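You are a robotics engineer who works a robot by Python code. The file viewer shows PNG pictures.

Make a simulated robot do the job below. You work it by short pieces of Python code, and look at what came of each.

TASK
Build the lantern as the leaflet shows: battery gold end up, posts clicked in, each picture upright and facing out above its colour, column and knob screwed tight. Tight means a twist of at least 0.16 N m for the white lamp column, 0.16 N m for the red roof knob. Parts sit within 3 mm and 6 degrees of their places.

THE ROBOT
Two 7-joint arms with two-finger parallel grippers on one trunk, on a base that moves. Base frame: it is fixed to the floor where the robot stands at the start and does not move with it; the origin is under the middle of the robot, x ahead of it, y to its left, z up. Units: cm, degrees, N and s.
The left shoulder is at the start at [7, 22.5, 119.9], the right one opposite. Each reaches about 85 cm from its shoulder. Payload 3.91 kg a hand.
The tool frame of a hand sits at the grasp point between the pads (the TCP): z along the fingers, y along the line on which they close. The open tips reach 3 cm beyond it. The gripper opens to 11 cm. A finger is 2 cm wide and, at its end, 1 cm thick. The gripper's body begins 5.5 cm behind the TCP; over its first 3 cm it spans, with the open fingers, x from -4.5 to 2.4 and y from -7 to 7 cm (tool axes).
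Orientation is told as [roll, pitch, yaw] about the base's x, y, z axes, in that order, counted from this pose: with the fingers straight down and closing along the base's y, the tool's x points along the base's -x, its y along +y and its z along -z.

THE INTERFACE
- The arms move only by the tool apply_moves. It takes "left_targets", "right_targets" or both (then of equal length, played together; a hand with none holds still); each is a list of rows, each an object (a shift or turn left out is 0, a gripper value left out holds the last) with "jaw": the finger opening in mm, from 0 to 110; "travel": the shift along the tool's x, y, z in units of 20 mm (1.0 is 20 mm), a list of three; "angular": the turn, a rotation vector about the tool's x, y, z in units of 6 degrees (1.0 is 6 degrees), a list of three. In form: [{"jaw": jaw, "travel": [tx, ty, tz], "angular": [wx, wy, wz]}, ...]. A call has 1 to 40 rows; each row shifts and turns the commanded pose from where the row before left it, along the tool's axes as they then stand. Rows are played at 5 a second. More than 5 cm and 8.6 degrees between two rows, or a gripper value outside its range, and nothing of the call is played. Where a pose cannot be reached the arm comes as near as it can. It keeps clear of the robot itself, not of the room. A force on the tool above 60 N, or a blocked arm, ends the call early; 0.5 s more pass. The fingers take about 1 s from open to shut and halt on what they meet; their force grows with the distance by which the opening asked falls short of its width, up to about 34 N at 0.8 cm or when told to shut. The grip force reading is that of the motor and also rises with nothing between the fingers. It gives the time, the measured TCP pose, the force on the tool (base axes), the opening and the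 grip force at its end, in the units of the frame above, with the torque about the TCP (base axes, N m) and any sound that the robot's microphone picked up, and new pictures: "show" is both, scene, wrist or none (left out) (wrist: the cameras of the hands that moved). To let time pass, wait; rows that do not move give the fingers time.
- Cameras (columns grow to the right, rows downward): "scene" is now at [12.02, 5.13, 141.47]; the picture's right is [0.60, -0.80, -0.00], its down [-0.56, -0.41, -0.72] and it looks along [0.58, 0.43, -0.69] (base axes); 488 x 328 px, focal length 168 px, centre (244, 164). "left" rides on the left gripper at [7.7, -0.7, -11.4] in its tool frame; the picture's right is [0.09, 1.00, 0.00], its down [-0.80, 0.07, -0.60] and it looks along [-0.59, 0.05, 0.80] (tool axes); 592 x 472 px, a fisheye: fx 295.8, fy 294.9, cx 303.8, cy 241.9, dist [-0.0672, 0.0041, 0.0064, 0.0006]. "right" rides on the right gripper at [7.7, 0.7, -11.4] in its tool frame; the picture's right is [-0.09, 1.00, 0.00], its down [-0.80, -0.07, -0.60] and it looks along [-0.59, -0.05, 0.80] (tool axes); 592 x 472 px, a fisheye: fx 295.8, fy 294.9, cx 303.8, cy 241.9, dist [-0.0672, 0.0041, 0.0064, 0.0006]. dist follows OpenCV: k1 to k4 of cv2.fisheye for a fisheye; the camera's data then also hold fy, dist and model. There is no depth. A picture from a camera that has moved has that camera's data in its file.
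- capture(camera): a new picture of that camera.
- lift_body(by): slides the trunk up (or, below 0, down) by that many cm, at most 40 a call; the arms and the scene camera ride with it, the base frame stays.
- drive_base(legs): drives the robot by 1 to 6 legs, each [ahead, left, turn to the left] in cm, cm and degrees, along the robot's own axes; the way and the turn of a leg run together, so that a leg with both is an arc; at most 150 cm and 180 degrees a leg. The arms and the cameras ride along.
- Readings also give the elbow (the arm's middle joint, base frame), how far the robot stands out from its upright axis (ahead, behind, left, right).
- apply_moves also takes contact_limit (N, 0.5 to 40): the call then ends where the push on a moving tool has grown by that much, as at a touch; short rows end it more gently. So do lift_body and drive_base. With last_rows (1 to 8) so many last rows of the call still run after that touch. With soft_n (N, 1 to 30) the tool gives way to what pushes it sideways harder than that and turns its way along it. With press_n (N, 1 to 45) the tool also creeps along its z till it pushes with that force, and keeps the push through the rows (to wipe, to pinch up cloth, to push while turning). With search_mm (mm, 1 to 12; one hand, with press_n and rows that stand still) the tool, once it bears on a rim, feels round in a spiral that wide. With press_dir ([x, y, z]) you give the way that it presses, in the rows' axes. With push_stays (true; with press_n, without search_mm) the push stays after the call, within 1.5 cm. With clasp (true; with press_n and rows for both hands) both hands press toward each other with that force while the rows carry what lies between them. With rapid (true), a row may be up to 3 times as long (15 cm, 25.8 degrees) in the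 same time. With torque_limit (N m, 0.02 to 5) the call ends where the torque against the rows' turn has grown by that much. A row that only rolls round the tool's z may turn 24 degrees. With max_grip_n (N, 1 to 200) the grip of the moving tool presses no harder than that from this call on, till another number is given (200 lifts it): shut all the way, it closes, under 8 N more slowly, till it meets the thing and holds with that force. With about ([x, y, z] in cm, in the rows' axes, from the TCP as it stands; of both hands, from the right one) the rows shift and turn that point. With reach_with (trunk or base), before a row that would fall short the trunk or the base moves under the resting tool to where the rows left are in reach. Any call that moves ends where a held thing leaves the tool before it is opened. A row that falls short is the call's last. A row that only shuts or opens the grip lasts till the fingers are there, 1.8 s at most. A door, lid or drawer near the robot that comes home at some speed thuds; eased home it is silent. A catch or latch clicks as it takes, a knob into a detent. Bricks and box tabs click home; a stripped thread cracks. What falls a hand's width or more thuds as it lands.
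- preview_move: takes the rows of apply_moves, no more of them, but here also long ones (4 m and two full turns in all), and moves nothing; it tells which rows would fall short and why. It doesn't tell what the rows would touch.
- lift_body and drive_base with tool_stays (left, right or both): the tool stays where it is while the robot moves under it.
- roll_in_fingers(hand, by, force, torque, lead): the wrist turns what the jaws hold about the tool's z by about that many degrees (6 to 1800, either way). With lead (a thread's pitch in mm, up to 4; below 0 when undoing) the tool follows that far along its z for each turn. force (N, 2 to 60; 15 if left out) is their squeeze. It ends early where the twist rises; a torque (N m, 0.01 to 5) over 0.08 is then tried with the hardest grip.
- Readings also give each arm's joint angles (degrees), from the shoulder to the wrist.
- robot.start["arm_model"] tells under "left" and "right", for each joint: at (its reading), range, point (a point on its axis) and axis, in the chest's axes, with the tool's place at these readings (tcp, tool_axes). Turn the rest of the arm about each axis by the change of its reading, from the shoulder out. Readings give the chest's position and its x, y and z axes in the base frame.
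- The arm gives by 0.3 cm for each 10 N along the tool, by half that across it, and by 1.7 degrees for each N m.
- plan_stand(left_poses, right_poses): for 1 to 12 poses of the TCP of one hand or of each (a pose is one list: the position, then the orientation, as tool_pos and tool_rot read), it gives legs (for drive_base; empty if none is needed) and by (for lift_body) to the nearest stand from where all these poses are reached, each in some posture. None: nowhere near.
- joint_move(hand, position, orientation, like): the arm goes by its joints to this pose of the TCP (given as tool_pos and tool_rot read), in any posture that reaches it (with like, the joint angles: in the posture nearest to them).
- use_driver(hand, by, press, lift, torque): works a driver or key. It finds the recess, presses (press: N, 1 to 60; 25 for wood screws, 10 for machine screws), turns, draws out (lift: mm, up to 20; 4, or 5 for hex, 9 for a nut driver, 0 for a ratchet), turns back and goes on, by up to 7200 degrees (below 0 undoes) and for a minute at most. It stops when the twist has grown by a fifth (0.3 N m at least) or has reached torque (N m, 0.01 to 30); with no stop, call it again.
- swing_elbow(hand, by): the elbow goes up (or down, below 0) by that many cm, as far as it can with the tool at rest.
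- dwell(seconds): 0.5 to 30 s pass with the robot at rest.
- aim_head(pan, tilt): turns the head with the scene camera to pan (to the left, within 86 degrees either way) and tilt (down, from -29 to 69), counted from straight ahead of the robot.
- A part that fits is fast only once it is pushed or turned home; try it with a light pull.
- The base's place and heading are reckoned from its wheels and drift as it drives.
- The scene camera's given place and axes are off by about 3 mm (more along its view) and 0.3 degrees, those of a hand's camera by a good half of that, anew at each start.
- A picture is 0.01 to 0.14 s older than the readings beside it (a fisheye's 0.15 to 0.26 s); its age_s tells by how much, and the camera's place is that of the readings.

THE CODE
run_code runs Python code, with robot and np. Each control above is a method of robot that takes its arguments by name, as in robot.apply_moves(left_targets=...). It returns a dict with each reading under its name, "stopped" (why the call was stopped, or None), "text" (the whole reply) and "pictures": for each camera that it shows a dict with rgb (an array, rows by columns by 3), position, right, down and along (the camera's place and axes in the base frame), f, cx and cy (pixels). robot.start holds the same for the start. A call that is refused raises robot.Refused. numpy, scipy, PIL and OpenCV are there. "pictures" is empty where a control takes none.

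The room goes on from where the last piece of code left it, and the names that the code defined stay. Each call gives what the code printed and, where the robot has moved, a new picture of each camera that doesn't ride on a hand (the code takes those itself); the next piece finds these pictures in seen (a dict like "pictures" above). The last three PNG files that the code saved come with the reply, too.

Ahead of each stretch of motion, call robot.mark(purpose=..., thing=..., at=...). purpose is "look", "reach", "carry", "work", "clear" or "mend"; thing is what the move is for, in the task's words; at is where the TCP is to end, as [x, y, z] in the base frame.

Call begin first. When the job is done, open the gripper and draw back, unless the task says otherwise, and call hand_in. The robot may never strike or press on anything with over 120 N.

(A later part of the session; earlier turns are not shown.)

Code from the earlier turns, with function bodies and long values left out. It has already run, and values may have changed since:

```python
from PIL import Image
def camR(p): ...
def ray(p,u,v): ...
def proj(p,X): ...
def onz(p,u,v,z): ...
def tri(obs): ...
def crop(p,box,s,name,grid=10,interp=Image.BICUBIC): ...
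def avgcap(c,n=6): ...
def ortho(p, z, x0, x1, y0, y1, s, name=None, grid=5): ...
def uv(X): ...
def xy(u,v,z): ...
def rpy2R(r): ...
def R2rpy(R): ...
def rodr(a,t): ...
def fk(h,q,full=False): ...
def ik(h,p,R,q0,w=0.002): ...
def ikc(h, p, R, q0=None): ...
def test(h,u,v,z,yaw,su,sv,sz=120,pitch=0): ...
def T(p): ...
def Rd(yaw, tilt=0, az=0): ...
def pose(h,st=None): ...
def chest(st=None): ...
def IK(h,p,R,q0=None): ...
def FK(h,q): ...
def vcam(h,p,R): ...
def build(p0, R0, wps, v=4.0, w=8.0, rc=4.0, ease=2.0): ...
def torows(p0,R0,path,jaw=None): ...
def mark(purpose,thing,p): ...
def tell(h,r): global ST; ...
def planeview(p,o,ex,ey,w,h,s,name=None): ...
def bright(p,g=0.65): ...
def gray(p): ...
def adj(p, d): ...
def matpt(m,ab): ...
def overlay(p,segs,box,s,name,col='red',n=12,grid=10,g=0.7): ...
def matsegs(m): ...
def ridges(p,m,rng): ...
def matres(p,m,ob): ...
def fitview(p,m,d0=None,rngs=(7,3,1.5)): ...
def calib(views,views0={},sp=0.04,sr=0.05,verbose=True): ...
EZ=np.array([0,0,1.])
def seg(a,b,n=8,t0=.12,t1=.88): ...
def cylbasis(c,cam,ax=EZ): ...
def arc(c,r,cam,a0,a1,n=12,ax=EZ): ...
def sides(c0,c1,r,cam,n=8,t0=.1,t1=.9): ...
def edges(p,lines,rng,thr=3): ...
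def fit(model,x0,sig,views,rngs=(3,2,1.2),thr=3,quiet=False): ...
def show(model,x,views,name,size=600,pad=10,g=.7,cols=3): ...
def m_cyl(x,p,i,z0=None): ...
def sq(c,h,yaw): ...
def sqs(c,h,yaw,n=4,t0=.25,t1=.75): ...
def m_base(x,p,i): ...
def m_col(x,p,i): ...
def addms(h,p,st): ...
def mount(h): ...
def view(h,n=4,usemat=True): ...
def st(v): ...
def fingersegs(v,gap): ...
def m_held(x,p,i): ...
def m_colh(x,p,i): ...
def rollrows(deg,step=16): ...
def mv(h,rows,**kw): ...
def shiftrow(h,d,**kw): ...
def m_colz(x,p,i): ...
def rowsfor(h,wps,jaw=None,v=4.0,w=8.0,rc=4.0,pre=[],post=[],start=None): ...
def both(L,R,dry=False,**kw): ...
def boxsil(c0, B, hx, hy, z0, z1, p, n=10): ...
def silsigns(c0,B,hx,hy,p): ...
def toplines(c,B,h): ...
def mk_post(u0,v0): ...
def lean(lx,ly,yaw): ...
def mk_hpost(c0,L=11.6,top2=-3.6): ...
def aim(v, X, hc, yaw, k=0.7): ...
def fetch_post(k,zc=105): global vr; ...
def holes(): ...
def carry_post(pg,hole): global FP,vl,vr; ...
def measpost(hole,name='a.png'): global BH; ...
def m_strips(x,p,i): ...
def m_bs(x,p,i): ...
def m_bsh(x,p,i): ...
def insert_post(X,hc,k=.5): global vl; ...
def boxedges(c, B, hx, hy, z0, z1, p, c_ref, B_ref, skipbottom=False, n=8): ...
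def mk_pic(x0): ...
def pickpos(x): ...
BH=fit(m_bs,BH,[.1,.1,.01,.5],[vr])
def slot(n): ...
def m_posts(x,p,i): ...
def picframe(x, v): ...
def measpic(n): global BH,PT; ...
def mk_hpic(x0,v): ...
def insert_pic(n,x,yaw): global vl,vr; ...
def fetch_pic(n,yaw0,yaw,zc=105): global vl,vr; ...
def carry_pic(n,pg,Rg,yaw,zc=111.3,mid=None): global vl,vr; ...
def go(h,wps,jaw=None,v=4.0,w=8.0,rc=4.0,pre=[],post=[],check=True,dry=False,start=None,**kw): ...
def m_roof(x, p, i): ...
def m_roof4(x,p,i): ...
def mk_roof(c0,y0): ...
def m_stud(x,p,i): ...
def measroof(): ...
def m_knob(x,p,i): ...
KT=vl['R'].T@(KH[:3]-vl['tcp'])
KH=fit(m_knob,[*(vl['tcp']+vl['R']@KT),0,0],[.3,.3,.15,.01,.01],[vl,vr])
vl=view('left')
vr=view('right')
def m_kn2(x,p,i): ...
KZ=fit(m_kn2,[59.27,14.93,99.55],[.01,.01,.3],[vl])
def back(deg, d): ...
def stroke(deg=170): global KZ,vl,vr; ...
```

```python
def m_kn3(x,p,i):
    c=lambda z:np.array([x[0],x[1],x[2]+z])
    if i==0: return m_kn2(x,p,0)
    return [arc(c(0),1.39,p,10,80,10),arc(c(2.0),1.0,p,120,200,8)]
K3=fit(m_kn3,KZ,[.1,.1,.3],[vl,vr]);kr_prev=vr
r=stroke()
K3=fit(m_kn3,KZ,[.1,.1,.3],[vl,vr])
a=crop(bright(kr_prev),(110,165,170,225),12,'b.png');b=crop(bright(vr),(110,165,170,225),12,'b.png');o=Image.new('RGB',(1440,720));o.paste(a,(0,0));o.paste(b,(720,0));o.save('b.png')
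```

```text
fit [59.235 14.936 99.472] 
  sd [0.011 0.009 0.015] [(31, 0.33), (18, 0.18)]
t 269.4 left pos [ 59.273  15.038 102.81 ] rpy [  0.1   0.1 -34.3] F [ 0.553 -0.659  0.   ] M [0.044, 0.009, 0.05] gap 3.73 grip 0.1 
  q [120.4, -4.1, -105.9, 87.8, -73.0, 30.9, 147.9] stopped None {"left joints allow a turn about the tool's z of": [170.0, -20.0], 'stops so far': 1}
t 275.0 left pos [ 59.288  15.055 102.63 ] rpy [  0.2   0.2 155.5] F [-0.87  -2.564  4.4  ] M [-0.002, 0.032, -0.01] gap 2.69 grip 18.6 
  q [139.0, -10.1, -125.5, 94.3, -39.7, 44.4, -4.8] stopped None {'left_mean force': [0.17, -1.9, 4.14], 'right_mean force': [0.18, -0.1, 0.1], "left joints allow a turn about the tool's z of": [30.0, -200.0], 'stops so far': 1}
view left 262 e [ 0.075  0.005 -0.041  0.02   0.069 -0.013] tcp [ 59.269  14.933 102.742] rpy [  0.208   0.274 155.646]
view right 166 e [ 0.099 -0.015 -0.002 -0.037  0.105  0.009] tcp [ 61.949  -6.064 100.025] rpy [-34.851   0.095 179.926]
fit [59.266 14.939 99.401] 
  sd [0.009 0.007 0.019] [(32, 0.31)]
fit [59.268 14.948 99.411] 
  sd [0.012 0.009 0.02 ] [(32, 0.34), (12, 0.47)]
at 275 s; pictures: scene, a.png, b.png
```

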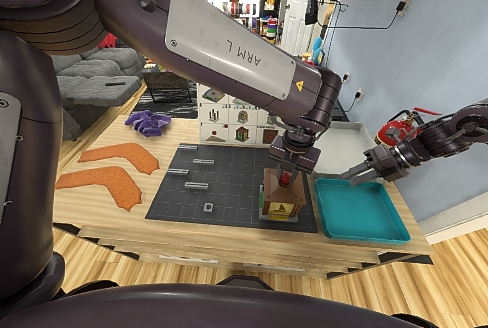

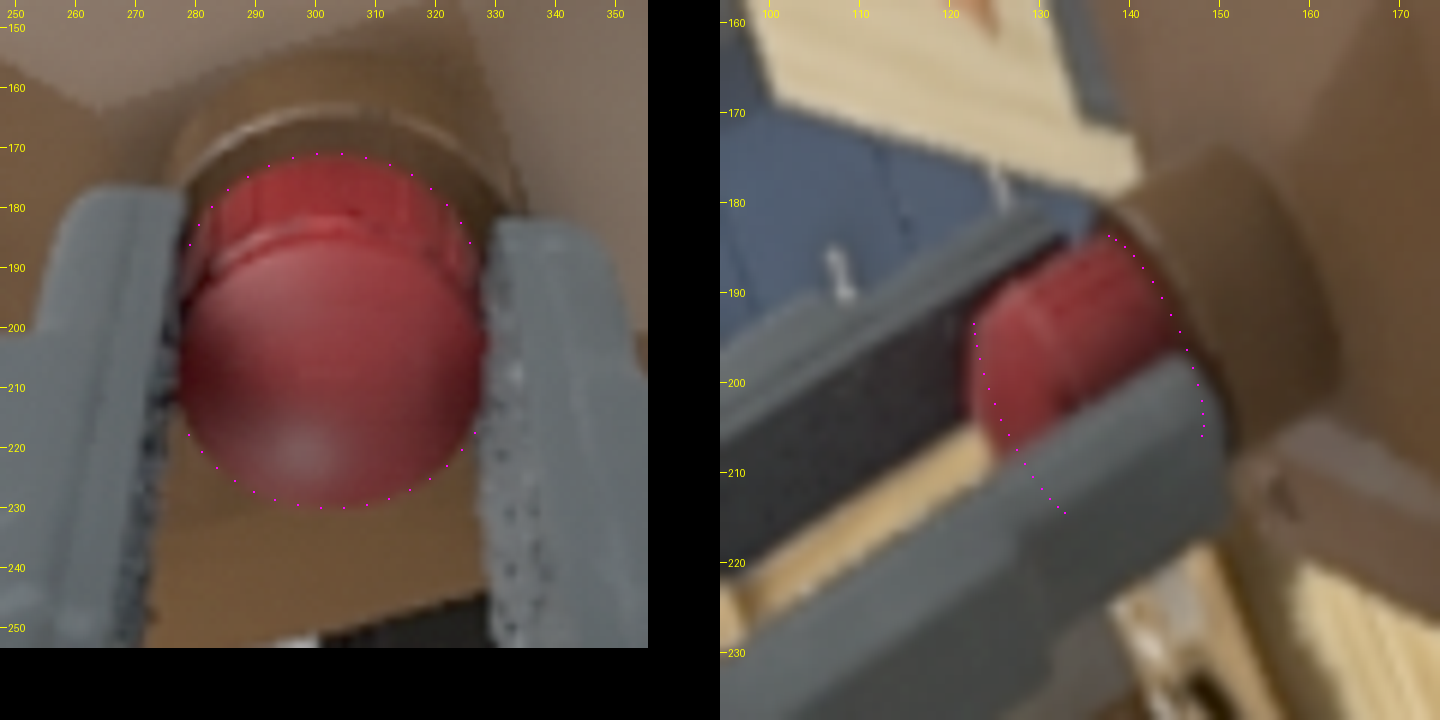

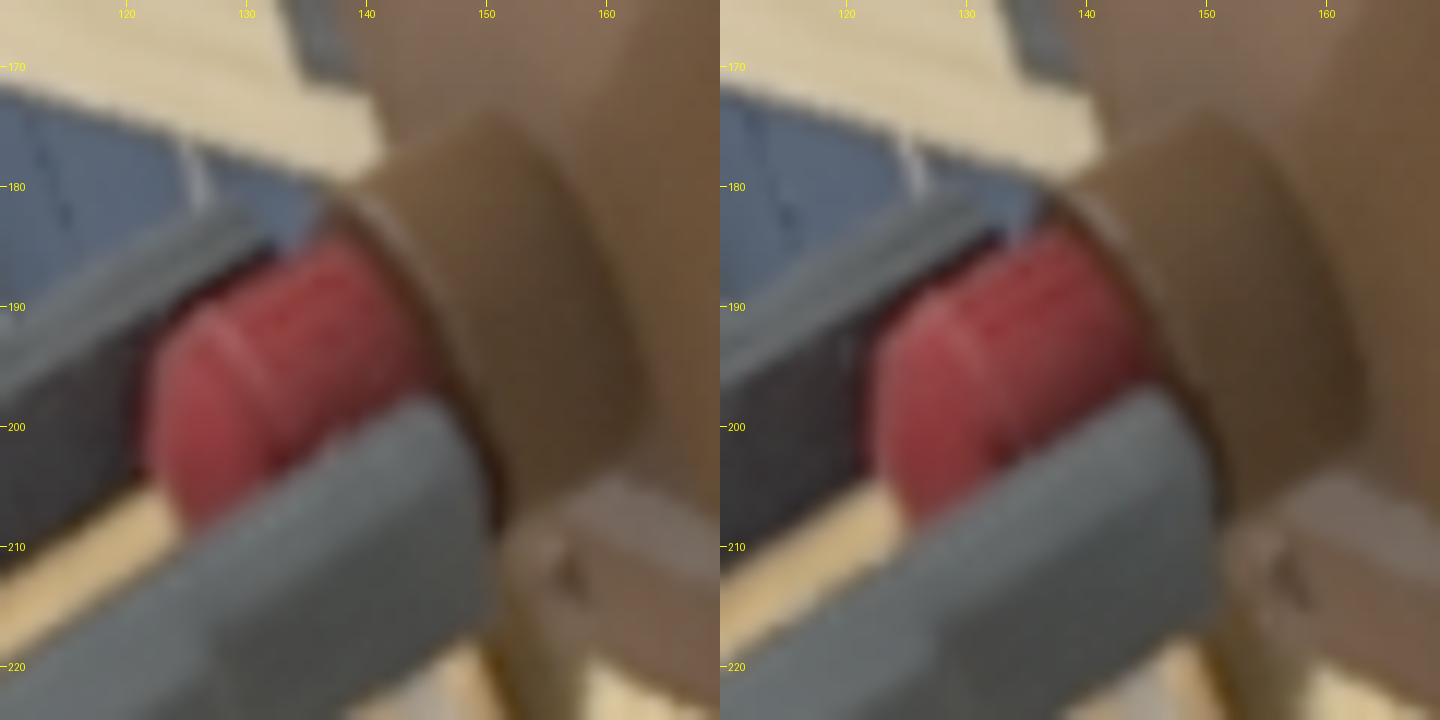

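```python
for k in range(3):
    r=stroke(172)
    if r['stopped'] or abs(r['left_moment'][2])>.09: break
```

```text
t 277.4 left pos [ 59.32   15.098 102.82 ] rpy [  0.1  -0.1 -32.3] F [ 0.184 -1.287  0.3  ] M [0.022, -0.037, -0.01] gap 3.71 grip 0.1 
  q [120.6, -3.8, -105.9, 88.3, -72.8, 30.6, 150.2] stopped None {"left joints allow a turn about the tool's z of": [170.0, -20.0], 'stops so far': 1}
t 283.4 left pos [ 59.29   14.982 102.59 ] rpy [  0.1   0.4 155.7] F [-0.651 -2.517  4.7  ] M [-0.208, 0.074, 0.0] gap 2.62 grip 18.8 
  q [139.3, -10.2, -125.7, 94.5, -39.2, 44.3, -4.4] stopped None {'left_mean force': [1.42, -4.22, 4.42], 'right_mean force': [-0.15, 0.35, 0.16], "left joints allow a turn about the tool's z of": [30.0, -200.0], 'stops so far': 1}
view left 260 e [ 0.049 -0.01  -0.033  0.04   0.043 -0.03 ] tcp [ 59.274  14.932 102.689] rpy [  0.137   0.397 155.681]
view right 162 e [ 0.078 -0.055 -0.001 -0.013  0.123  0.019] tcp [ 61.968  -6.062 100.012] rpy [-34.835   0.104 179.913]
fit [59.264 14.942 99.362] 
  sd [0.009 0.007 0.019] [(32, 0.36)]
t 286.0 left pos [ 59.308  15.091 102.63 ] rpy [  0.2   0.1 -32.4] F [-0.072  0.122 -0.2  ] M [0.012, 0.007, 0.02] gap 3.63 grip 0.1 
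  q [120.7, -4.0, -106.4, 88.1, -72.4, 31.1, 150.0] stopped None {"left joints allow a turn about the tool's z of": [170.0, -20.0], 'stops so far': 1}
t 291.7 left pos [ 59.284  14.88  102.53 ] rpy [  0.4   0.1 155.4] F [-0.908 -4.31   2.6  ] M [0.01, -0.003, 0.02] gap 2.59 grip 19.0 
  q [139.4, -10.3, -126.2, 94.5, -38.3, 44.6, -4.3] stopped None {'left_mean force': [0.52, -2.84, 4.48], 'right_mean force': [-0.39, 0.26, 0.19], "left joints allow a turn about the tool's z of": [30.0, -200.0], 'stops so far': 1}
view left 263 e [ 0.004  0.024 -0.035  0.057  0.249 -0.294] tcp [ 59.252  14.959 102.538] rpy [  0.28    0.133 155.659]
view right 163 e [ 0.039 -0.017  0.024 -0.059  0.097  0.003] tcp [ 61.954  -6.035 100.022] rpy [-34.879   0.051 179.941]
fit [59.267 14.945 99.317] 
  sd [0.009 0.007 0.019] [(31, 0.35)]
t 294.1 left pos [ 59.356  15.079 102.75 ] rpy [  0.3   0.1 -32.2] F [-0.699  0.491 -0.4  ] M [0.007, -0.012, 0.01] gap 3.67 grip 0.0 
  q [121.8, -4.3, -107.3, 88.4, -71.2, 31.9, 151.0] stopped None {"left joints allow a turn about the tool's z of": [170.0, -20.0], 'stops so far': 1}
t 297.7 left pos [ 59.209  15.148 102.54 ] rpy [  0.2  -0.2 -90.7] F [-0.481  0.537  0.1  ] M [0.0, 0.0, -0.04] gap 2.63 grip 18.8 
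  q [127.2, -5.5, -113.1, 90.6, -62.1, 36.4, 97.1] stopped stopped in row 9 (left hand): the torque grew by the amount asked; the commanded pose is now the measured one {"left joints allow a turn about the tool's z of": [120.0, -80.0], 'stops so far': 1, 'stopped in row 9 (left hand)': 'the torque grew by the amount asked; the commanded pose is now the measured one'}
view left 136 e [ 0.021 -0.051  0.067 -0.032 -0.085  0.037] tcp [ 59.319  15.009 102.57 ] rpy [  0.025  -0.102 -90.644]
view right 164 e [ 0.069 -0.044  0.021 -0.029  0.13   0.02 ] tcp [61.999 -6.024 99.996] rpy [-34.83    0.056 179.929]
fit [59.29  14.934 99.138] 
  sd [0.007 0.009 0.019] [(31, 0.3)]
at 298 s; pictures: scene, a.png
```

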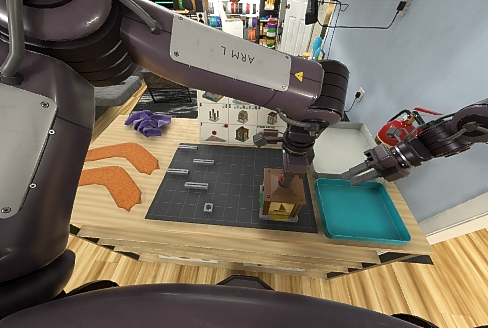

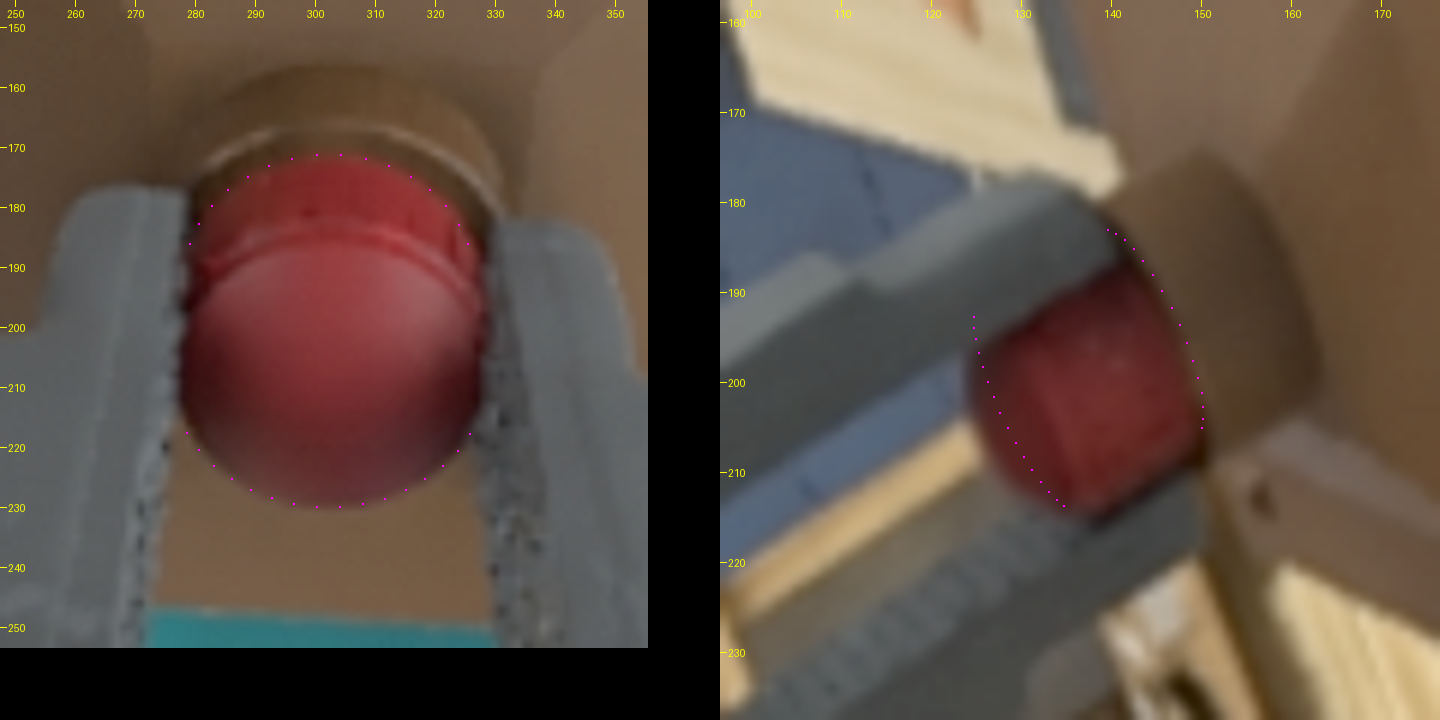

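```python
mark('work','red roof knob',vl['tcp'])
r=mv('left',[{'jaw':0},{}]+[{'angular':[0,0,1.5/6]}]*5+[{},{}],press_n=4,torque_limit=0.36,max_grip_n=200)
vr=view('right');b=fit(m_bs,BH,[.1,.1,.01,.5],[vr])
```

```text
t 299.6 left pos [ 59.211  15.158 102.53 ] rpy [  0.3  -0.2 -97.6] F [-0.699  0.491  3.1  ] M [-0.053, -0.007, 0.1] gap 2.65 grip 32.7 
  q [127.9, -5.6, -113.9, 90.9, -60.9, 36.8, 90.7] stopped None {'left_mean force': [-1.11, 0.1, 3.67], 'right_mean force': [-0.02, -0.01, 0.06], "left joints allow a turn about the tool's z of": [110.0, -90.0], 'stops so far': 1}
view right 163 e [ 0.053 -0.033  0.016 -0.047  0.117  0.004] tcp [ 61.963  -6.017 100.025] rpy [-34.848   0.067 179.94 ]
fit [59.276 14.97  85.66   0.123] 
  sd [0.014 0.02  0.01  0.157] [(46, 0.21)]
at 300 s; pictures: scene
```

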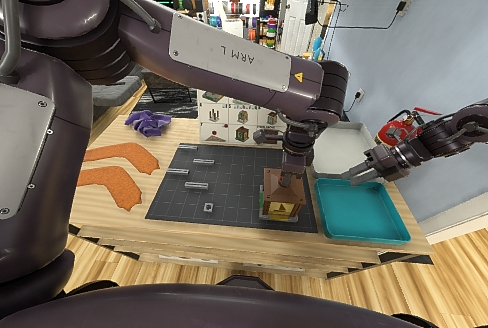

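```python
for k in range(5):
    mz=r['left_moment'][2]
    if mz>=.23: break
    a=10 if mz<.17 else 6
    r=mv('left',[{'angular':[0,0,a/5/6]}]*5+[{},{}],press_n=4,torque_limit=round(.38-mz,2))
    if r['stopped']: break
vr=view('right');b=fit(m_bs,BH,[.1,.1,.01,.5],[vr]);vl=view('left');show(m_kn2,KZ,[vl,vr],'a.png',size=700,pad=25)
```

```text
t 301.2 left pos [ 59.223  15.165 102.53 ] rpy [   0.3   -0.2 -107.6] F [-1.502  0.182  4.7  ] M [-0.037, -0.022, 0.2] gap 2.65 grip 33.0 
  q [129.0, -5.9, -115.0, 91.3, -58.9, 37.7, 81.6] stopped None {'left_mean force': [-1.01, 0.04, 4.48], 'right_mean force': [-0.11, 0.06, 0.03], "left joints allow a turn about the tool's z of": [100.0, -100.0], 'stops so far': 1}
t 302.9 left pos [ 59.223  15.165 102.53 ] rpy [   0.3   -0.1 -113.4] F [-1.018  0.057  3.9  ] M [-0.024, -0.014, 0.13] gap 2.65 grip 33.0 
  q [129.7, -6.1, -115.7, 91.5, -57.8, 38.2, 76.4] stopped None {'left_mean force': [-0.44, 0.39, 4.05], 'right_mean force': [0.21, 0.48, -0.51], "left joints allow a turn about the tool's z of": [100.0, -100.0], 'stops so far': 1}
t 304.4 left pos [ 59.233  15.162 102.53 ] rpy [   0.2   -0.2 -123.6] F [-0.366 -0.215  4.4  ] M [-0.09, -0.028, 0.17] gap 2.65 grip 32.9 
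  q [130.8, -6.5, -116.9, 91.8, -55.8, 39.1, 67.3] stopped None {'left_mean force': [-0.75, -0.61, 3.9], 'right_mean force': [-0.57, 0.53, -0.28], "left joints allow a turn about the tool's z of": [90.0, -110.0], 'stops so far': 1}
t 306.1 left pos [ 59.25   15.147 102.53 ] rpy [   0.1   -0.2 -129.4] F [-0.997 -0.259  3.7  ] M [0.032, 0.002, 0.23] gap 2.65 grip 33.5 
  q [131.5, -6.9, -117.7, 91.8, -54.6, 39.9, 62.0] stopped None {'left_mean force': [-0.86, -0.34, 3.8], 'right_mean force': [0.19, -0.13, 0.25], "left joints allow a turn about the tool's z of": [90.0, -120.0], 'stops so far': 1}
view right 162 e [ 0.051 -0.029  0.017 -0.039  0.103  0.015] tcp [ 61.962  -6.006 100.028] rpy [-34.845   0.061 179.933]
fit [59.274 14.965 85.66   0.078] 
  sd [0.013 0.02  0.01  0.152] [(46, 0.18)]
view left 103 e [ 0.036 -0.019 -0.097  0.081  0.015  0.075] tcp [ 59.334  14.992 102.539] rpy [   0.048   -0.162 -129.396]
at 306 s; pictures: scene, a.png
```

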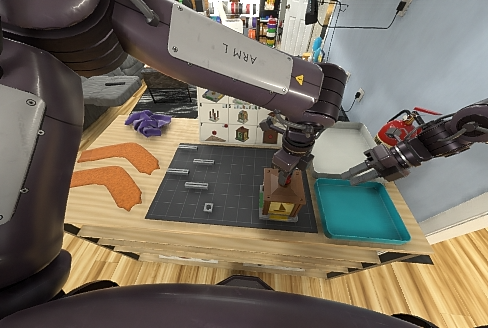

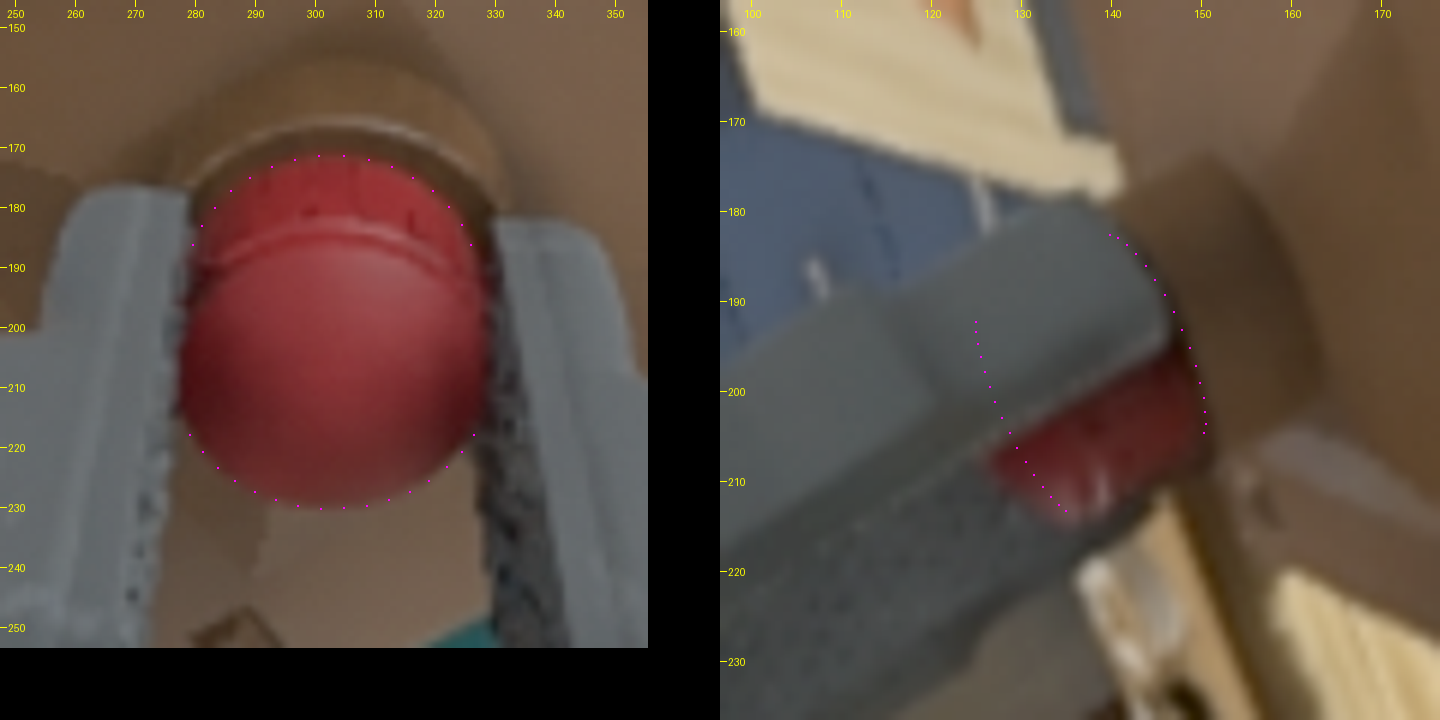

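```python
r=mv('left',[{'angular':[0,0,2/6]}]*6+[{},{}],press_n=4,torque_limit=.17)
r=robot.dwell(seconds=.5);tell('left',r)
vl=view('left');crop(bright(vl),(250,140,360,250),7,'a.png')
```

```text
t 308.6 left pos [ 59.25   15.147 102.53 ] rpy [   0.     0.  -141.2] F [-0.619 -1.596  3.2  ] M [0.034, 0.012, 0.3] gap 2.65 grip 33.1 
  q [132.9, -7.5, -119.2, 92.3, -52.1, 40.9, 51.5] stopped None {'left_mean force': [-0.01, -1.83, 3.71], 'right_mean force': [0.1, -0.11, 0.13], "left joints allow a turn about the tool's z of": [80.0, -130.0], 'stops so far': 1}
t 309.2 left pos [ 59.25   15.147 102.53 ] rpy [   0.     0.  -141.2] F [ 0.087 -1.262  4.   ] M [0.037, 0.063, 0.15] gap 2.65 grip 33.1 
  q [132.9, -7.5, -119.2, 92.3, -52.0, 40.9, 51.4] stopped None {'left_mean force': [-0.32, -2.22, 3.69], 'right_mean force': [0.1, 0.07, -0.53], 'stops so far': 1}
view left 109 e [-0.039 -0.021 -0.022  0.028 -0.033 -0.01 ] tcp [ 59.323  14.973 102.534] rpy [  -0.07     0.002 -141.371]
at 309 s; pictures: scene, a.png
```

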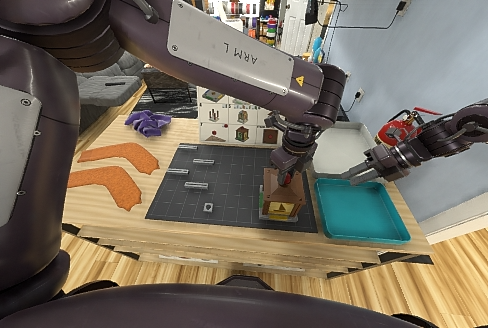

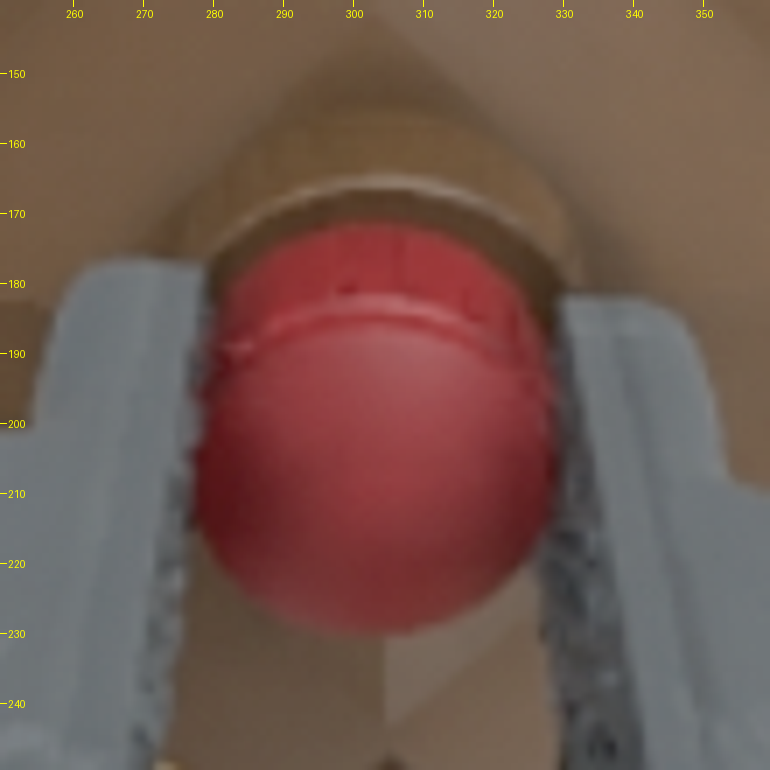

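```python
p,R=st(vl);pe=(64,37,108)
mark('clear','lantern',pe)
r=go('left',[((p[0],p[1],109),R,3),(pe,Rd(215,28,-95))],v=[2.5,4],jaw=80,pre=[{'jaw':45}],post=[{},{}],start=(p,R))
vl=view('left');vr=view('right');vs_=view('scene')
b=fit(m_bs,BH,[.1,.1,.01,.5],[vl,vr])
m=mk_roof(np.array([59.27,14.9,96.67]),0);RX=fit(m,[59.27,14.93,96.67,0.05,0,0],[.2,.2,.1,1,.02,.02],[vl,vr])
crop(vs_,(110,90,420,260),5,'a.png',grid=20)
crop(bright(vl),(200,60,520,300),4,'b.png',grid=20)
crop(bright(vr),(100,85,310,260),6,'c.png').rotate(-90,expand=True).save('c.png')
```

```text
13 rows; preview: every row is in reach
t 312.4 left pos [ 64.114  37.192 107.75 ] rpy [  22.6  -17.7 -149.2] F [0.197 0.362 0.4  ] M [-0.019, 0.005, 0.0] gap 8.04 grip 0.0 
  q [133.7, 47.6, -125.1, 108.3, -51.7, 41.9, 14.9] stopped None {'left_mean force': [-0.03, -0.09, 0.15], 'right_mean force': [-0.1, -0.32, 0.17], "left joints allow a turn about the tool's z of": [190.0, -160.0], 'stops so far': 1}
view left 228 e [-0.036 -0.009 -0.124  0.017 -0.045 -0.019] tcp [ 64.197  37.24  107.823] rpy [  22.766  -17.63  -149.292]
view right 146 e [ 0.061 -0.032  0.026 -0.047  0.118  0.014] tcp [ 61.97   -6.004 100.004] rpy [-34.835   0.044 179.926]
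fit [59.283 14.996 85.652 -0.074] 
  sd [0.01  0.013 0.008 0.114] [(47, 0.17), (45, 0.26)]
fit [59.326 14.926 96.65  -0.191 -0.003 -0.001] 
  sd [0.011 0.017 0.008 0.149 0.002 0.002] [(78, 0.47), (90, 0.57)]
at 312 s; pictures: scene, a.png, b.png, c.png
```

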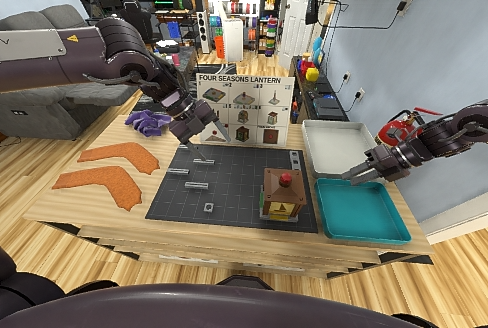

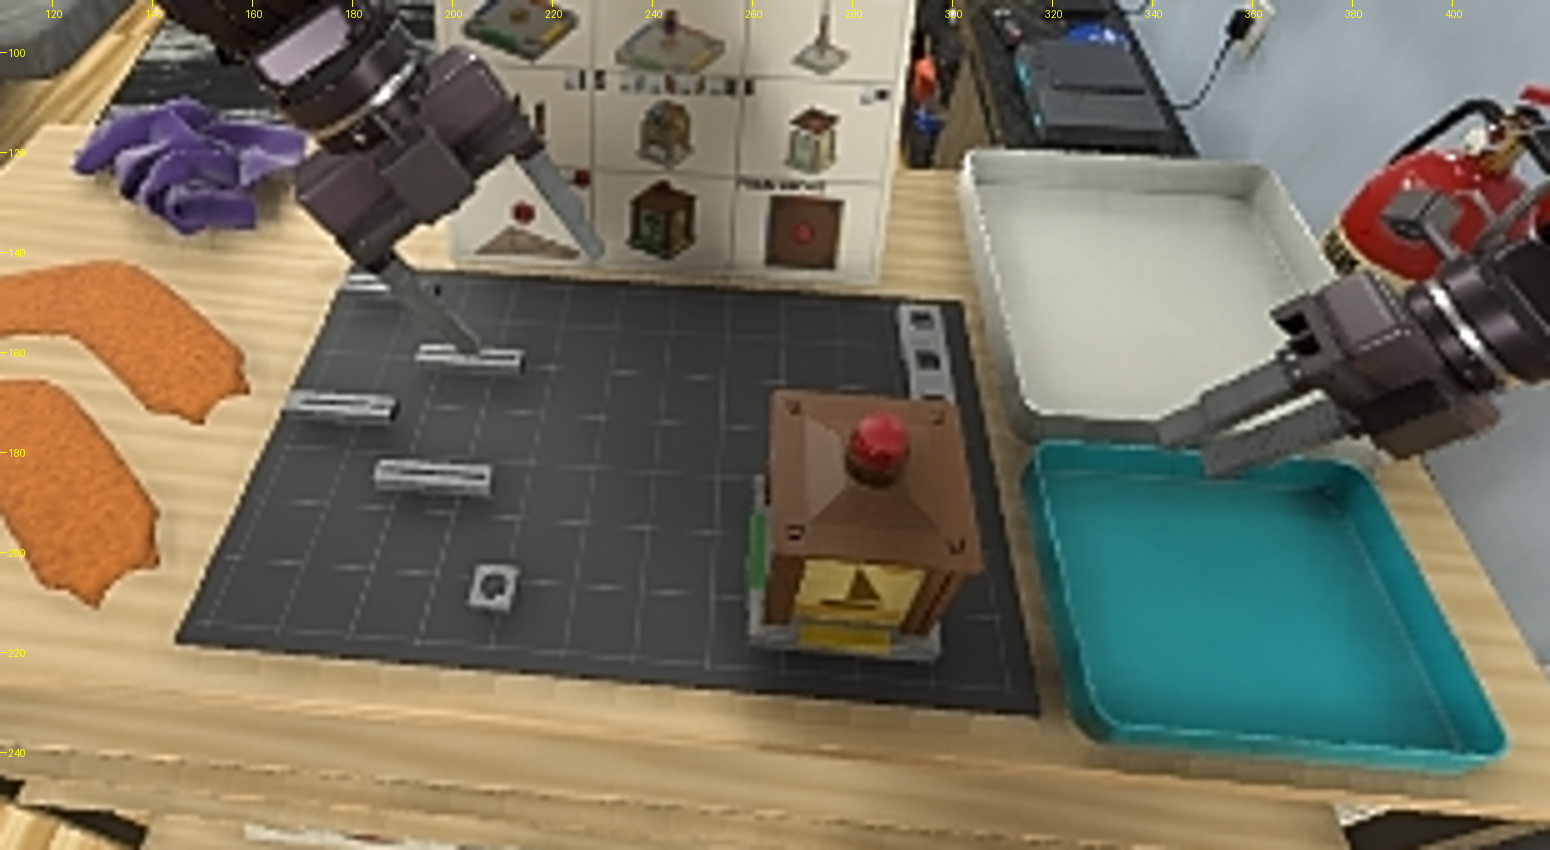

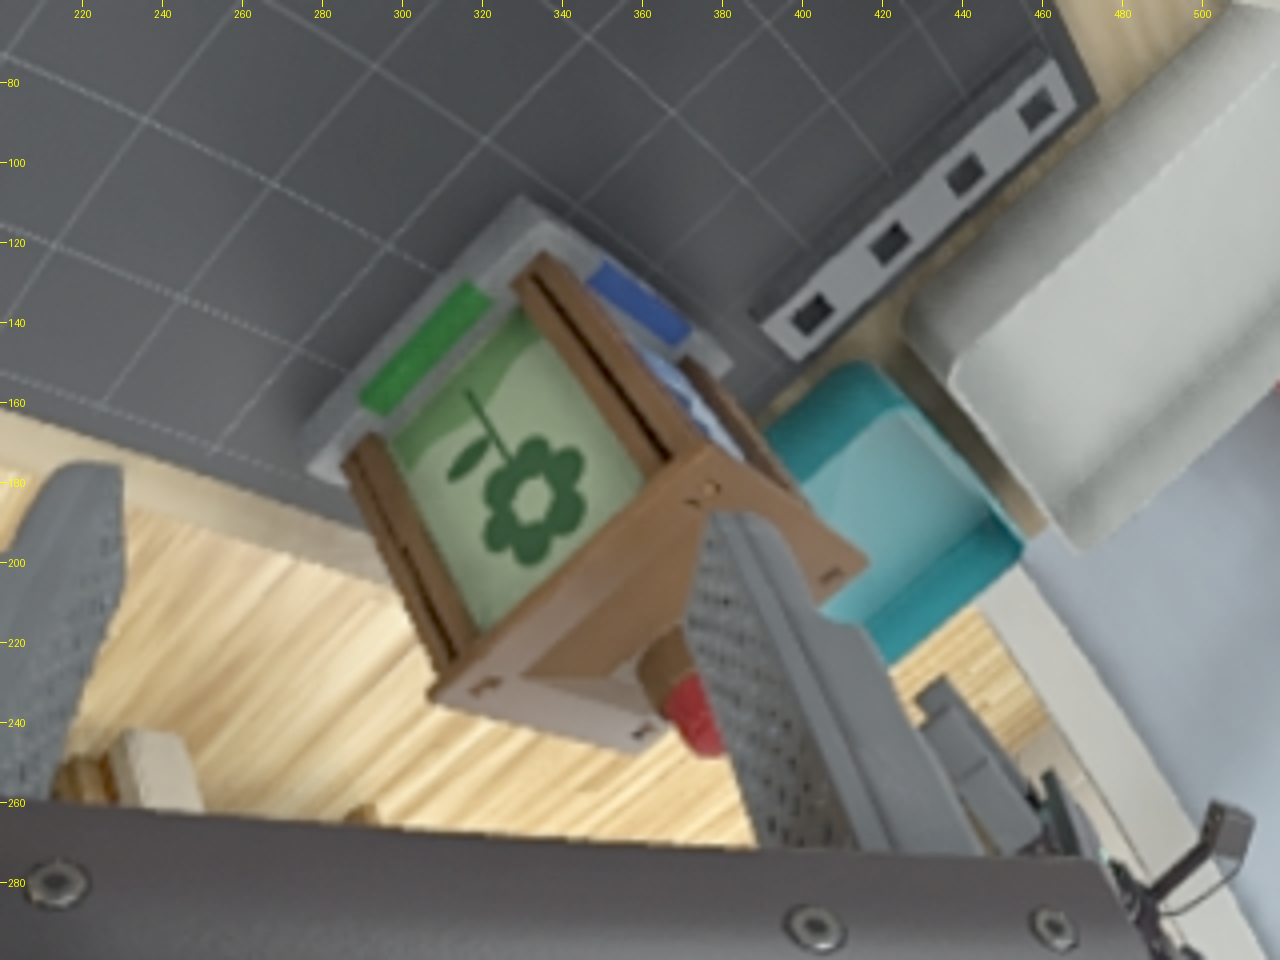

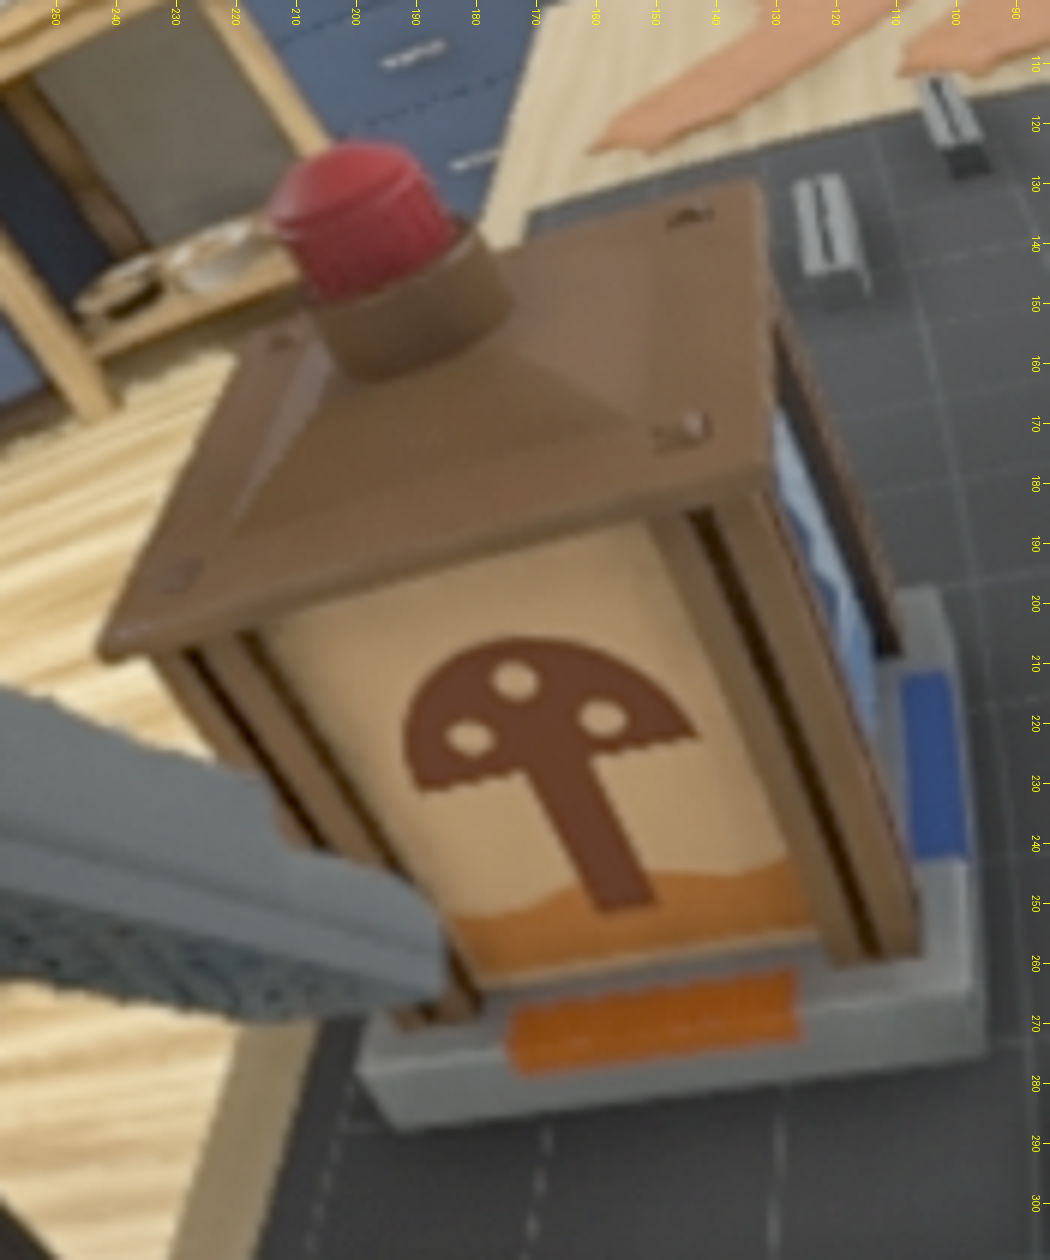

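Request:
hand_in()

```text
Handed in.
```

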